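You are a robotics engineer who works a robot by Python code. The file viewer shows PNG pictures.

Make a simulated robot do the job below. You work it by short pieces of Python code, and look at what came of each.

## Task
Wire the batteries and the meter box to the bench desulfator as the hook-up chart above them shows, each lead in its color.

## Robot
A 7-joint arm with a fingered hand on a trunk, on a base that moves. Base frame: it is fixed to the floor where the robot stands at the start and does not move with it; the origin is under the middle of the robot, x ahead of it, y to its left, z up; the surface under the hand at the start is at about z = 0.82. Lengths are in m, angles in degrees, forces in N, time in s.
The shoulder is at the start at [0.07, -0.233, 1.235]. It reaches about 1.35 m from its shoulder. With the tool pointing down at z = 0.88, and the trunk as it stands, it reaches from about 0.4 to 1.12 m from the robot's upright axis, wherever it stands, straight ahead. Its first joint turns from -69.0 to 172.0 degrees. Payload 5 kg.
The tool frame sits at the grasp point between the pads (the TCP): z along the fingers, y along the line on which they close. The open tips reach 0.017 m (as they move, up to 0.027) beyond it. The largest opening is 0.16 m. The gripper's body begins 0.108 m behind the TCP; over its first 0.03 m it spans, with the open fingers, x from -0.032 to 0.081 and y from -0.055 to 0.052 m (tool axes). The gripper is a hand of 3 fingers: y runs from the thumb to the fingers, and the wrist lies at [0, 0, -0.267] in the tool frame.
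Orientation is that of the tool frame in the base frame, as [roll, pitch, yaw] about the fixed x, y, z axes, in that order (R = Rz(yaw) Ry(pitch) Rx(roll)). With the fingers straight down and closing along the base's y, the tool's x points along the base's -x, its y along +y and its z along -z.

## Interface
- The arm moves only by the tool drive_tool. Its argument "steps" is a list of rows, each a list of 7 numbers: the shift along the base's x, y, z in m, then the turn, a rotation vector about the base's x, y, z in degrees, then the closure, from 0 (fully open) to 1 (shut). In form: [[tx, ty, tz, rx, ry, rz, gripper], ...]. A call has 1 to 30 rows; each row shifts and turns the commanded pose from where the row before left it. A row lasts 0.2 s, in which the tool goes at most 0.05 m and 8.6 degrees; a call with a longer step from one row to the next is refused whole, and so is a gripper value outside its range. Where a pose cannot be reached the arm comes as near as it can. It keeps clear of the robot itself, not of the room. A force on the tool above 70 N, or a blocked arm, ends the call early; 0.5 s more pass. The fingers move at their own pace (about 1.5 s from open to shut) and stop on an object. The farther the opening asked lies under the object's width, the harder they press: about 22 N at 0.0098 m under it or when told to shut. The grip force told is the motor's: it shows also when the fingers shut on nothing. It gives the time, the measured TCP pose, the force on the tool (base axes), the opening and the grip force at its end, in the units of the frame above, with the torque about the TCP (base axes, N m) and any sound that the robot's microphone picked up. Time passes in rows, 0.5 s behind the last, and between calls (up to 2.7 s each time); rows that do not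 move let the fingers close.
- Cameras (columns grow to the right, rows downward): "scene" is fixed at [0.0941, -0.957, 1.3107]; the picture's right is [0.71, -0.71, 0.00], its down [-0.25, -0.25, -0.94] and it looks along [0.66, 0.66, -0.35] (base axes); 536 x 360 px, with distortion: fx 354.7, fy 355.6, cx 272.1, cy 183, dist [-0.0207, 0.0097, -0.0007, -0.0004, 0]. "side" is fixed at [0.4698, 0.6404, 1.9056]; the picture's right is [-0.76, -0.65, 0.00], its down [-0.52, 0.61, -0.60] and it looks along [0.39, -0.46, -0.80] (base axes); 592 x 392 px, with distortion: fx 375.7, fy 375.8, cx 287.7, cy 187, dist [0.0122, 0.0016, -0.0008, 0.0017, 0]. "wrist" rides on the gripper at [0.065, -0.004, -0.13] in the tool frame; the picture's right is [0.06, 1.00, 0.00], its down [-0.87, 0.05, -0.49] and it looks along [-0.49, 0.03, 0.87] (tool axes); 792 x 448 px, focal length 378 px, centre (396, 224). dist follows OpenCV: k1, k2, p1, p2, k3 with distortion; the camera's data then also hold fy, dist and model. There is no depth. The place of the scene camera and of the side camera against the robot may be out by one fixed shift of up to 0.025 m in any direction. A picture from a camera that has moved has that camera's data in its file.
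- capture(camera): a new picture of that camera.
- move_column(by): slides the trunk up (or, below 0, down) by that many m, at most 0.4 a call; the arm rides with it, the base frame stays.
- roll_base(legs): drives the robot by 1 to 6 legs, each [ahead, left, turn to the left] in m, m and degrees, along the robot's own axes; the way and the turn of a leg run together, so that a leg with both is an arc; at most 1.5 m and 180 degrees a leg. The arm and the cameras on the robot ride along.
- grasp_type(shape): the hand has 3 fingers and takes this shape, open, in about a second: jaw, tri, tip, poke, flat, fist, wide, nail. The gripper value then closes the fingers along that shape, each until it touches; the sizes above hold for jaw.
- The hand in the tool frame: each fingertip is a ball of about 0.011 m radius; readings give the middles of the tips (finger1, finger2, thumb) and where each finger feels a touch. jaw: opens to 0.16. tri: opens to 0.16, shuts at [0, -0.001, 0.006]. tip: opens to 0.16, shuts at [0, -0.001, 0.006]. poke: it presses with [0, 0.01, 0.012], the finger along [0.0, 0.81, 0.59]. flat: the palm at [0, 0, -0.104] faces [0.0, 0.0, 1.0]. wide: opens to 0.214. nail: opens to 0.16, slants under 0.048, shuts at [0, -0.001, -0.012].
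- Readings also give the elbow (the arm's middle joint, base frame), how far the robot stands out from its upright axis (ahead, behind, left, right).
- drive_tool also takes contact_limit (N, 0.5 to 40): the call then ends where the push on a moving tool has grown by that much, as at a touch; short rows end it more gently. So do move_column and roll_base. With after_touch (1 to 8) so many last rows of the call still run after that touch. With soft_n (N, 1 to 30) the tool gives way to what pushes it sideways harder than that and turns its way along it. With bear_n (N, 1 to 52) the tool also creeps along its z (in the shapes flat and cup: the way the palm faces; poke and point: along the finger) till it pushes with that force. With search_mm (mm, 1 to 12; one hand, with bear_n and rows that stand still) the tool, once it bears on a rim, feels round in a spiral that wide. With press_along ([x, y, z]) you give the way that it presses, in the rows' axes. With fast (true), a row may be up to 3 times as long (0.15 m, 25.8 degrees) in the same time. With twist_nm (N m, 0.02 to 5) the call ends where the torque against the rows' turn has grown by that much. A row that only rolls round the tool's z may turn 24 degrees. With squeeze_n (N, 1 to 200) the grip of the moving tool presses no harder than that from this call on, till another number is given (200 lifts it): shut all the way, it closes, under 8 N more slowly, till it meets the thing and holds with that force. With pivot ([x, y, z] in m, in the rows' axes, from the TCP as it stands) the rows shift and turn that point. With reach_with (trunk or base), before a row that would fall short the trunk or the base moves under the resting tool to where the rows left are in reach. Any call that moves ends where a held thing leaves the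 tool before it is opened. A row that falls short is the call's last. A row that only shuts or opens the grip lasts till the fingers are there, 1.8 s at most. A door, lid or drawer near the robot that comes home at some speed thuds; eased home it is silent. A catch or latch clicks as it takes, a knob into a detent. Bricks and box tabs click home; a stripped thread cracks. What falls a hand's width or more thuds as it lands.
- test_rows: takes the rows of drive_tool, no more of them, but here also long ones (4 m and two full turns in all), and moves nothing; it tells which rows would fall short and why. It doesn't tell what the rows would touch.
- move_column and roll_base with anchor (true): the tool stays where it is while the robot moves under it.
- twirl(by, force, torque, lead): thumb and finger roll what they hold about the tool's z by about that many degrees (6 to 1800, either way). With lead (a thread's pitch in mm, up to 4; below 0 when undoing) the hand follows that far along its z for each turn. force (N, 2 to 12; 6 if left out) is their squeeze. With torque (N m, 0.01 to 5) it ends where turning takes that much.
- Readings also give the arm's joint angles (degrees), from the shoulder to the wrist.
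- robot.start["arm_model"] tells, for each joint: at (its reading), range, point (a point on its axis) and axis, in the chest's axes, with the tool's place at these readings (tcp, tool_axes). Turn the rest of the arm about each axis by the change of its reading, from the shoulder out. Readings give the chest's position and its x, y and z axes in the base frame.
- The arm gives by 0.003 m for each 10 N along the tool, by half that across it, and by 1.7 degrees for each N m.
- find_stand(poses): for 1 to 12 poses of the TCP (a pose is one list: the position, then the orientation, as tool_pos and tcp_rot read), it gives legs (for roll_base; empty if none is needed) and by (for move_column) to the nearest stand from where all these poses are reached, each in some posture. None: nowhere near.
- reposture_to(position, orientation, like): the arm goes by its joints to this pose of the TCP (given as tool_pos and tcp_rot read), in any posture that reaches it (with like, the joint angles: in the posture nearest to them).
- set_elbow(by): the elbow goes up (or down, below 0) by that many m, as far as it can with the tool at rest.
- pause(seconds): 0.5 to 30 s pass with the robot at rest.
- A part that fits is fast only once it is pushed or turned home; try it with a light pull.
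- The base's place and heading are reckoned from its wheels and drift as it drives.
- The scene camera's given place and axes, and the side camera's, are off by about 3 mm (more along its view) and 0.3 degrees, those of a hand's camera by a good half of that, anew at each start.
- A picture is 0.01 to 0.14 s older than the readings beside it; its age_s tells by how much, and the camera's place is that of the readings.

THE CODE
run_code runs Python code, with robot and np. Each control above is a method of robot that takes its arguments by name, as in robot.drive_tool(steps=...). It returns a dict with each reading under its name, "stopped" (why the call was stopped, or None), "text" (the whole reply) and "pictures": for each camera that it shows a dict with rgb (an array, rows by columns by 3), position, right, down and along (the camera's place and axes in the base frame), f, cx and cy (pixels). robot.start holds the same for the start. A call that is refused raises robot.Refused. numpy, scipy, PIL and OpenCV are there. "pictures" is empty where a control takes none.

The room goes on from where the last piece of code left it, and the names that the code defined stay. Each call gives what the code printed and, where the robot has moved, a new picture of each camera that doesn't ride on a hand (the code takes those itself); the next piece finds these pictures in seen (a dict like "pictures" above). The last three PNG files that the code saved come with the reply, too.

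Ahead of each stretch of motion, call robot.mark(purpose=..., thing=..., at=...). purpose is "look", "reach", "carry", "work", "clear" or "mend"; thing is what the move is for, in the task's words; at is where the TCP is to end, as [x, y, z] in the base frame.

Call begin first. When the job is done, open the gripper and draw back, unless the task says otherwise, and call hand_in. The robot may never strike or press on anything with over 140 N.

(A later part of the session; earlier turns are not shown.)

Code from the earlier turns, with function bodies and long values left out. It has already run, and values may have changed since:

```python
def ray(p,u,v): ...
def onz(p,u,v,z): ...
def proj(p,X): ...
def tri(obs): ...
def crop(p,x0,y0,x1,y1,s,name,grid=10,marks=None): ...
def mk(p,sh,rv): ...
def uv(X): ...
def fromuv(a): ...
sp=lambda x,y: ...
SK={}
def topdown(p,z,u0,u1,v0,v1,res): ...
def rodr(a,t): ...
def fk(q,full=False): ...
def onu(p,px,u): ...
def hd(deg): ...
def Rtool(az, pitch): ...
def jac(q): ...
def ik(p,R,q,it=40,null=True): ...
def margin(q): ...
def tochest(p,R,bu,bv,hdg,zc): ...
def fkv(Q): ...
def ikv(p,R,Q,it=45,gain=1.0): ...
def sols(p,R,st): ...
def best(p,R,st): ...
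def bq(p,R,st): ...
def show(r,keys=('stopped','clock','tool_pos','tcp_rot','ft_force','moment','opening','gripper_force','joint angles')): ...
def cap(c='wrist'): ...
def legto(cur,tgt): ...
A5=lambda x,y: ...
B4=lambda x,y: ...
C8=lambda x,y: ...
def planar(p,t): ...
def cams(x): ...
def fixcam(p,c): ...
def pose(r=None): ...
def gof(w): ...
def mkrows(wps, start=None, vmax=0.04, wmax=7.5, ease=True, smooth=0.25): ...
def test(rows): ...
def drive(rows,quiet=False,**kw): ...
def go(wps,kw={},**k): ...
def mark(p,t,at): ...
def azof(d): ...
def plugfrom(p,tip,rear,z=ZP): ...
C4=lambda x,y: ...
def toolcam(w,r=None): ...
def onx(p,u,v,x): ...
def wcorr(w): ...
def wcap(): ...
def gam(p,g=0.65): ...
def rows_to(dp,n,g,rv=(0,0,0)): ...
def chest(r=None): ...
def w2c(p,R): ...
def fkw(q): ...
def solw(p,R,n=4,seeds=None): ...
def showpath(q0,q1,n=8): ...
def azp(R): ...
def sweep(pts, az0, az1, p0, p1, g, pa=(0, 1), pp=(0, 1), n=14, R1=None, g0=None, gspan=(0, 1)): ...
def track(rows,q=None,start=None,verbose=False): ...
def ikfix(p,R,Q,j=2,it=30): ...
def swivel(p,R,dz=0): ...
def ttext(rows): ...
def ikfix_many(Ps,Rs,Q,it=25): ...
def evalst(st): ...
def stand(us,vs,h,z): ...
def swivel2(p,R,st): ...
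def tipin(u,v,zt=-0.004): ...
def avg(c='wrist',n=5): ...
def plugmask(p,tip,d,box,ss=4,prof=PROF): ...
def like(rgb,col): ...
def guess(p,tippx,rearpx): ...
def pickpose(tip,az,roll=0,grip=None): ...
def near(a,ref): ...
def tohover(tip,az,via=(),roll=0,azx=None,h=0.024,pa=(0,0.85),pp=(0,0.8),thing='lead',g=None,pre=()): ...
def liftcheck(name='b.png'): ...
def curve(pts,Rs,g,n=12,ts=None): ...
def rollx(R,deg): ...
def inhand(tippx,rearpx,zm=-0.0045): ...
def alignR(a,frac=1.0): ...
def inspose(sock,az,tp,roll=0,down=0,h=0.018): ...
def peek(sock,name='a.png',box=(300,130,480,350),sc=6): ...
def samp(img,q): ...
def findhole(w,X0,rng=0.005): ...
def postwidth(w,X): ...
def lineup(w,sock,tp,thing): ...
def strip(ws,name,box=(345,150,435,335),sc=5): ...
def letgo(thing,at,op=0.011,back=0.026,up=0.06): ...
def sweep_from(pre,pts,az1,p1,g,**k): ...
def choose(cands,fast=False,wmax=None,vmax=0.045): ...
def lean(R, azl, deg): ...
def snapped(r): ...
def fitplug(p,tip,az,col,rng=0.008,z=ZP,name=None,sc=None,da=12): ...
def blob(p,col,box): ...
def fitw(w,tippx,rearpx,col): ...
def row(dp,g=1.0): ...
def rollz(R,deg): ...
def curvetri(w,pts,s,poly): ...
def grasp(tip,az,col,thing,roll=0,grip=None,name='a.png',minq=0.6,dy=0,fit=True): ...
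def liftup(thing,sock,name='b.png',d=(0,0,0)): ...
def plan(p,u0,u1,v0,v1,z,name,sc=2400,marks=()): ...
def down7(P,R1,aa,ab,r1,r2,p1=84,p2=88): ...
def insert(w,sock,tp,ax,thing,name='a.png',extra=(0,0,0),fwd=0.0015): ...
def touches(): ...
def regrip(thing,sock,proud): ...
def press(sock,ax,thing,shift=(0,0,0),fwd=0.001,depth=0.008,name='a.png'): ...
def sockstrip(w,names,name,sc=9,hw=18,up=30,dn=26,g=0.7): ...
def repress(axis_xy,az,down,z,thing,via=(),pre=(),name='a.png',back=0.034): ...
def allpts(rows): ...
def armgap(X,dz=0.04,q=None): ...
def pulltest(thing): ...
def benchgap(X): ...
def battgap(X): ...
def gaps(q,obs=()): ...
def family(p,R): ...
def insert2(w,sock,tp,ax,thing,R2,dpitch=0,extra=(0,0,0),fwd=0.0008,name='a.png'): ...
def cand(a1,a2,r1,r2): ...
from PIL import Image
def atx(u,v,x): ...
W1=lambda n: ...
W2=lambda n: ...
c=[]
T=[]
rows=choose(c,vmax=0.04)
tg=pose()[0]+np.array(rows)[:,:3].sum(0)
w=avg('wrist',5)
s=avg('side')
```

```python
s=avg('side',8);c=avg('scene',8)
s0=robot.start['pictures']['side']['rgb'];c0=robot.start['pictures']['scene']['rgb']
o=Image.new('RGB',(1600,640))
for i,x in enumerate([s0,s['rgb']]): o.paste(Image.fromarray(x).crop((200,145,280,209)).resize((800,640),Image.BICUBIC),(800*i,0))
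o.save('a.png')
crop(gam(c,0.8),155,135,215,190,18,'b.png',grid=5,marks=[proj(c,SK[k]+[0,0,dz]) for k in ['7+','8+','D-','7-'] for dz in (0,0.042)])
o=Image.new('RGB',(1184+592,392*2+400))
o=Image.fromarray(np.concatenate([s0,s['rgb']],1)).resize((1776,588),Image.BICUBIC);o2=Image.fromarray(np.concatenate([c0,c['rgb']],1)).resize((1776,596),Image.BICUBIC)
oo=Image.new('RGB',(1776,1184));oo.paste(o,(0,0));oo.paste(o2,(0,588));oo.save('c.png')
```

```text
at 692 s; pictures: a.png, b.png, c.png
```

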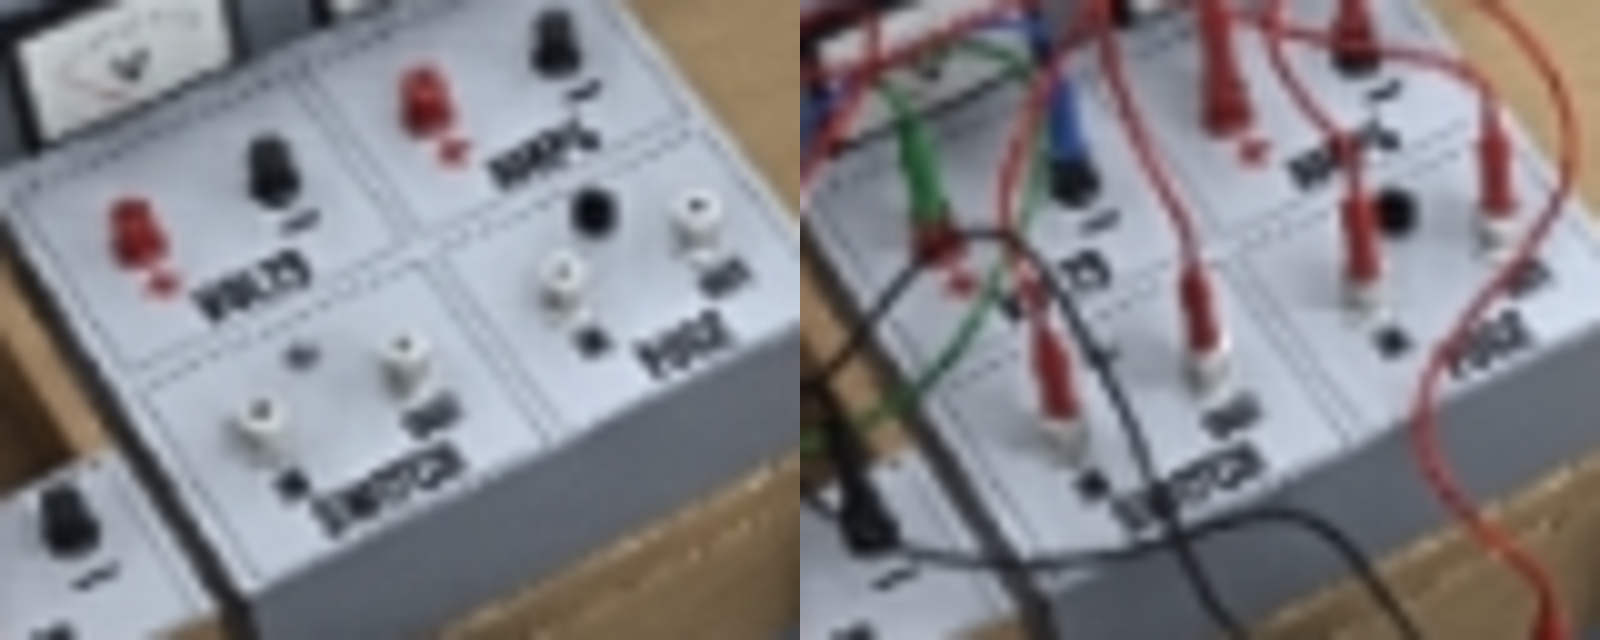

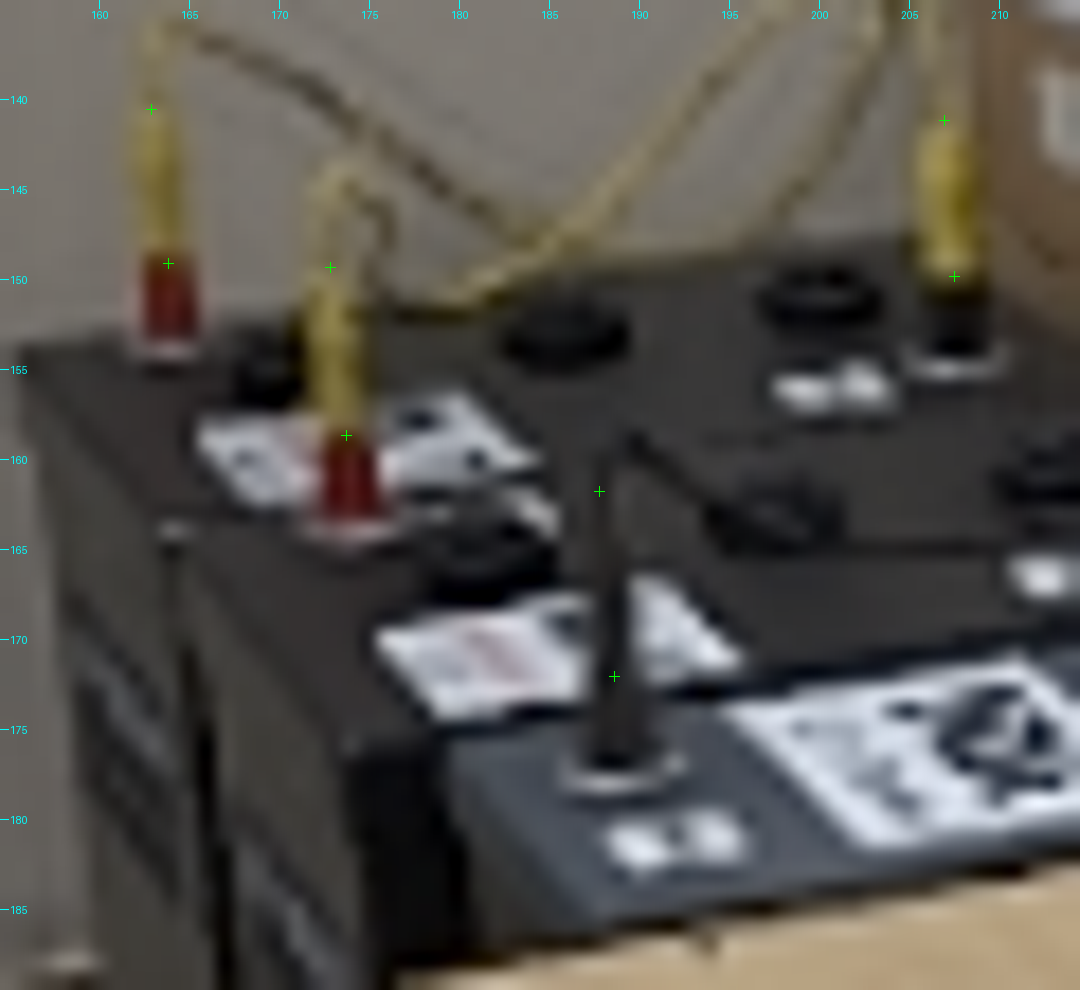

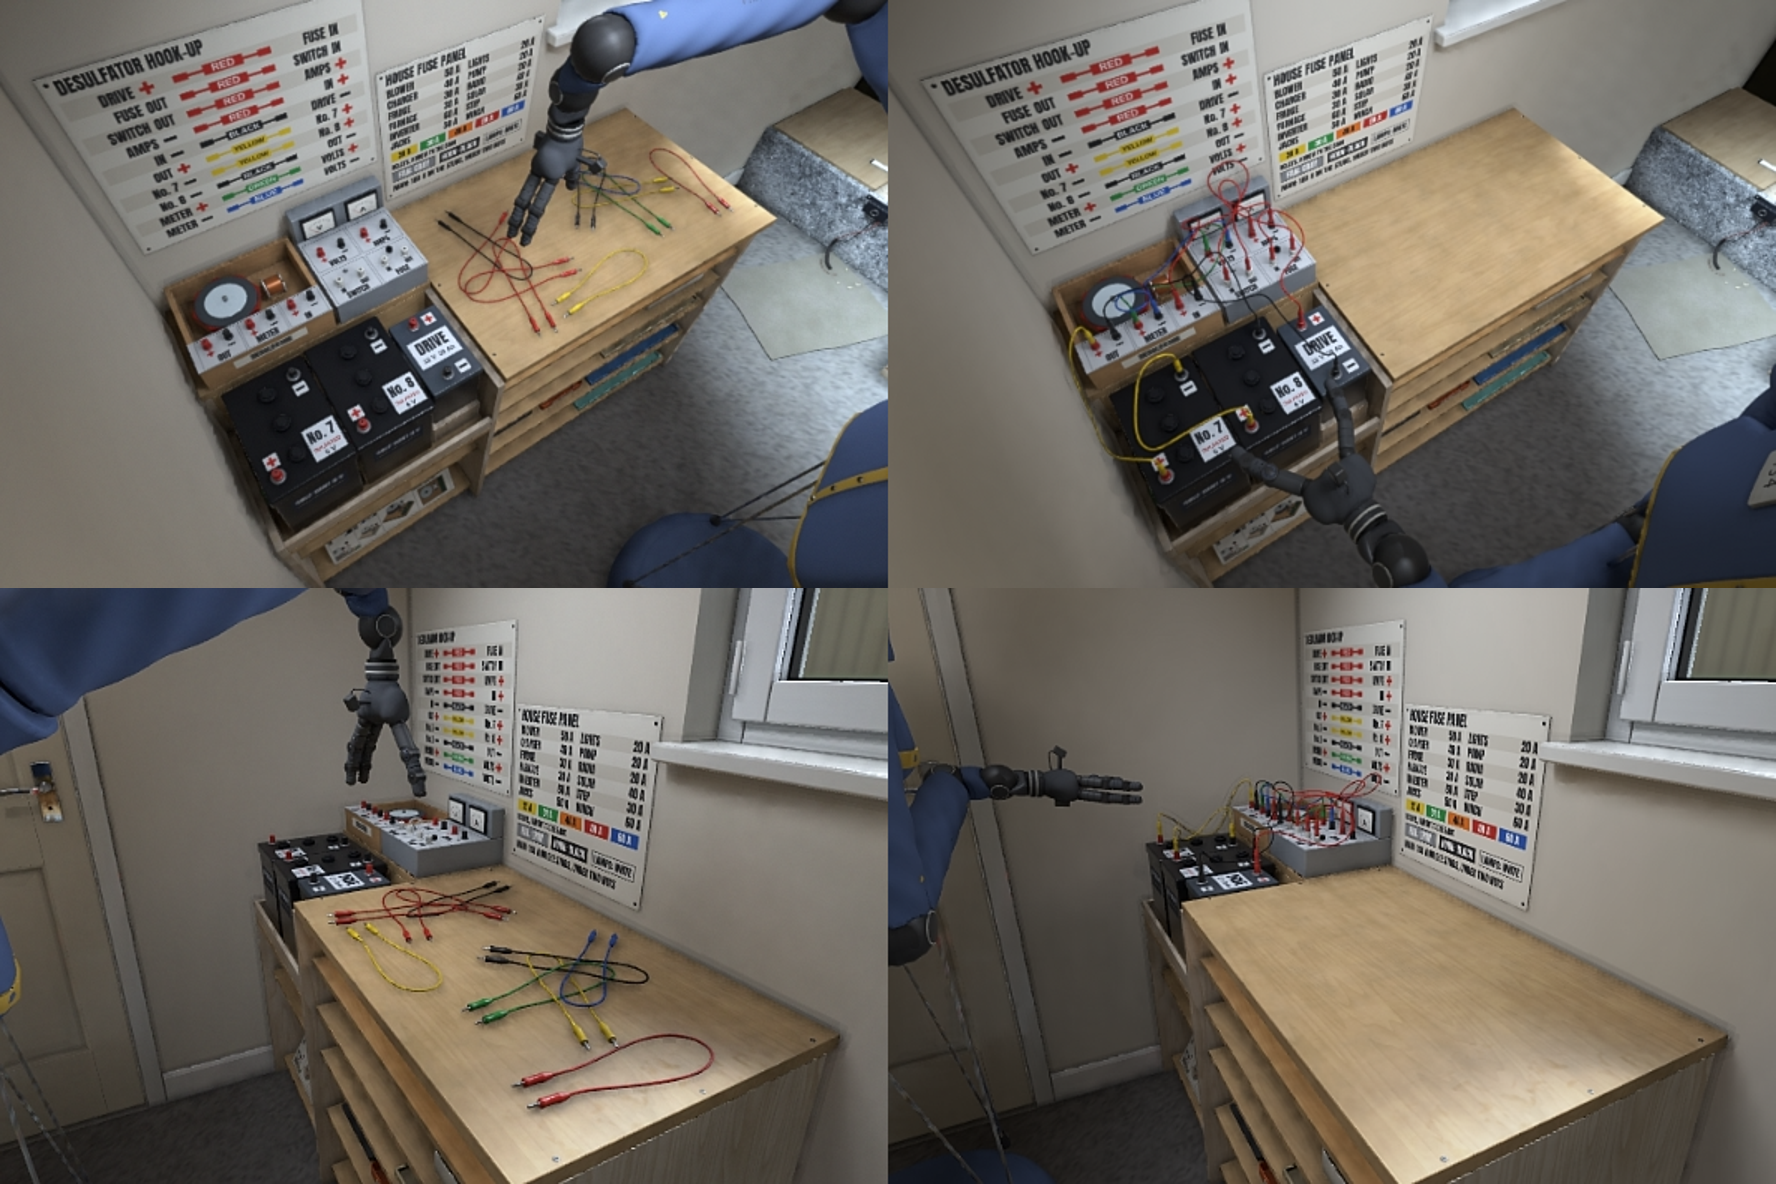

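Request:
hand_in()

```text
Handed in.
```

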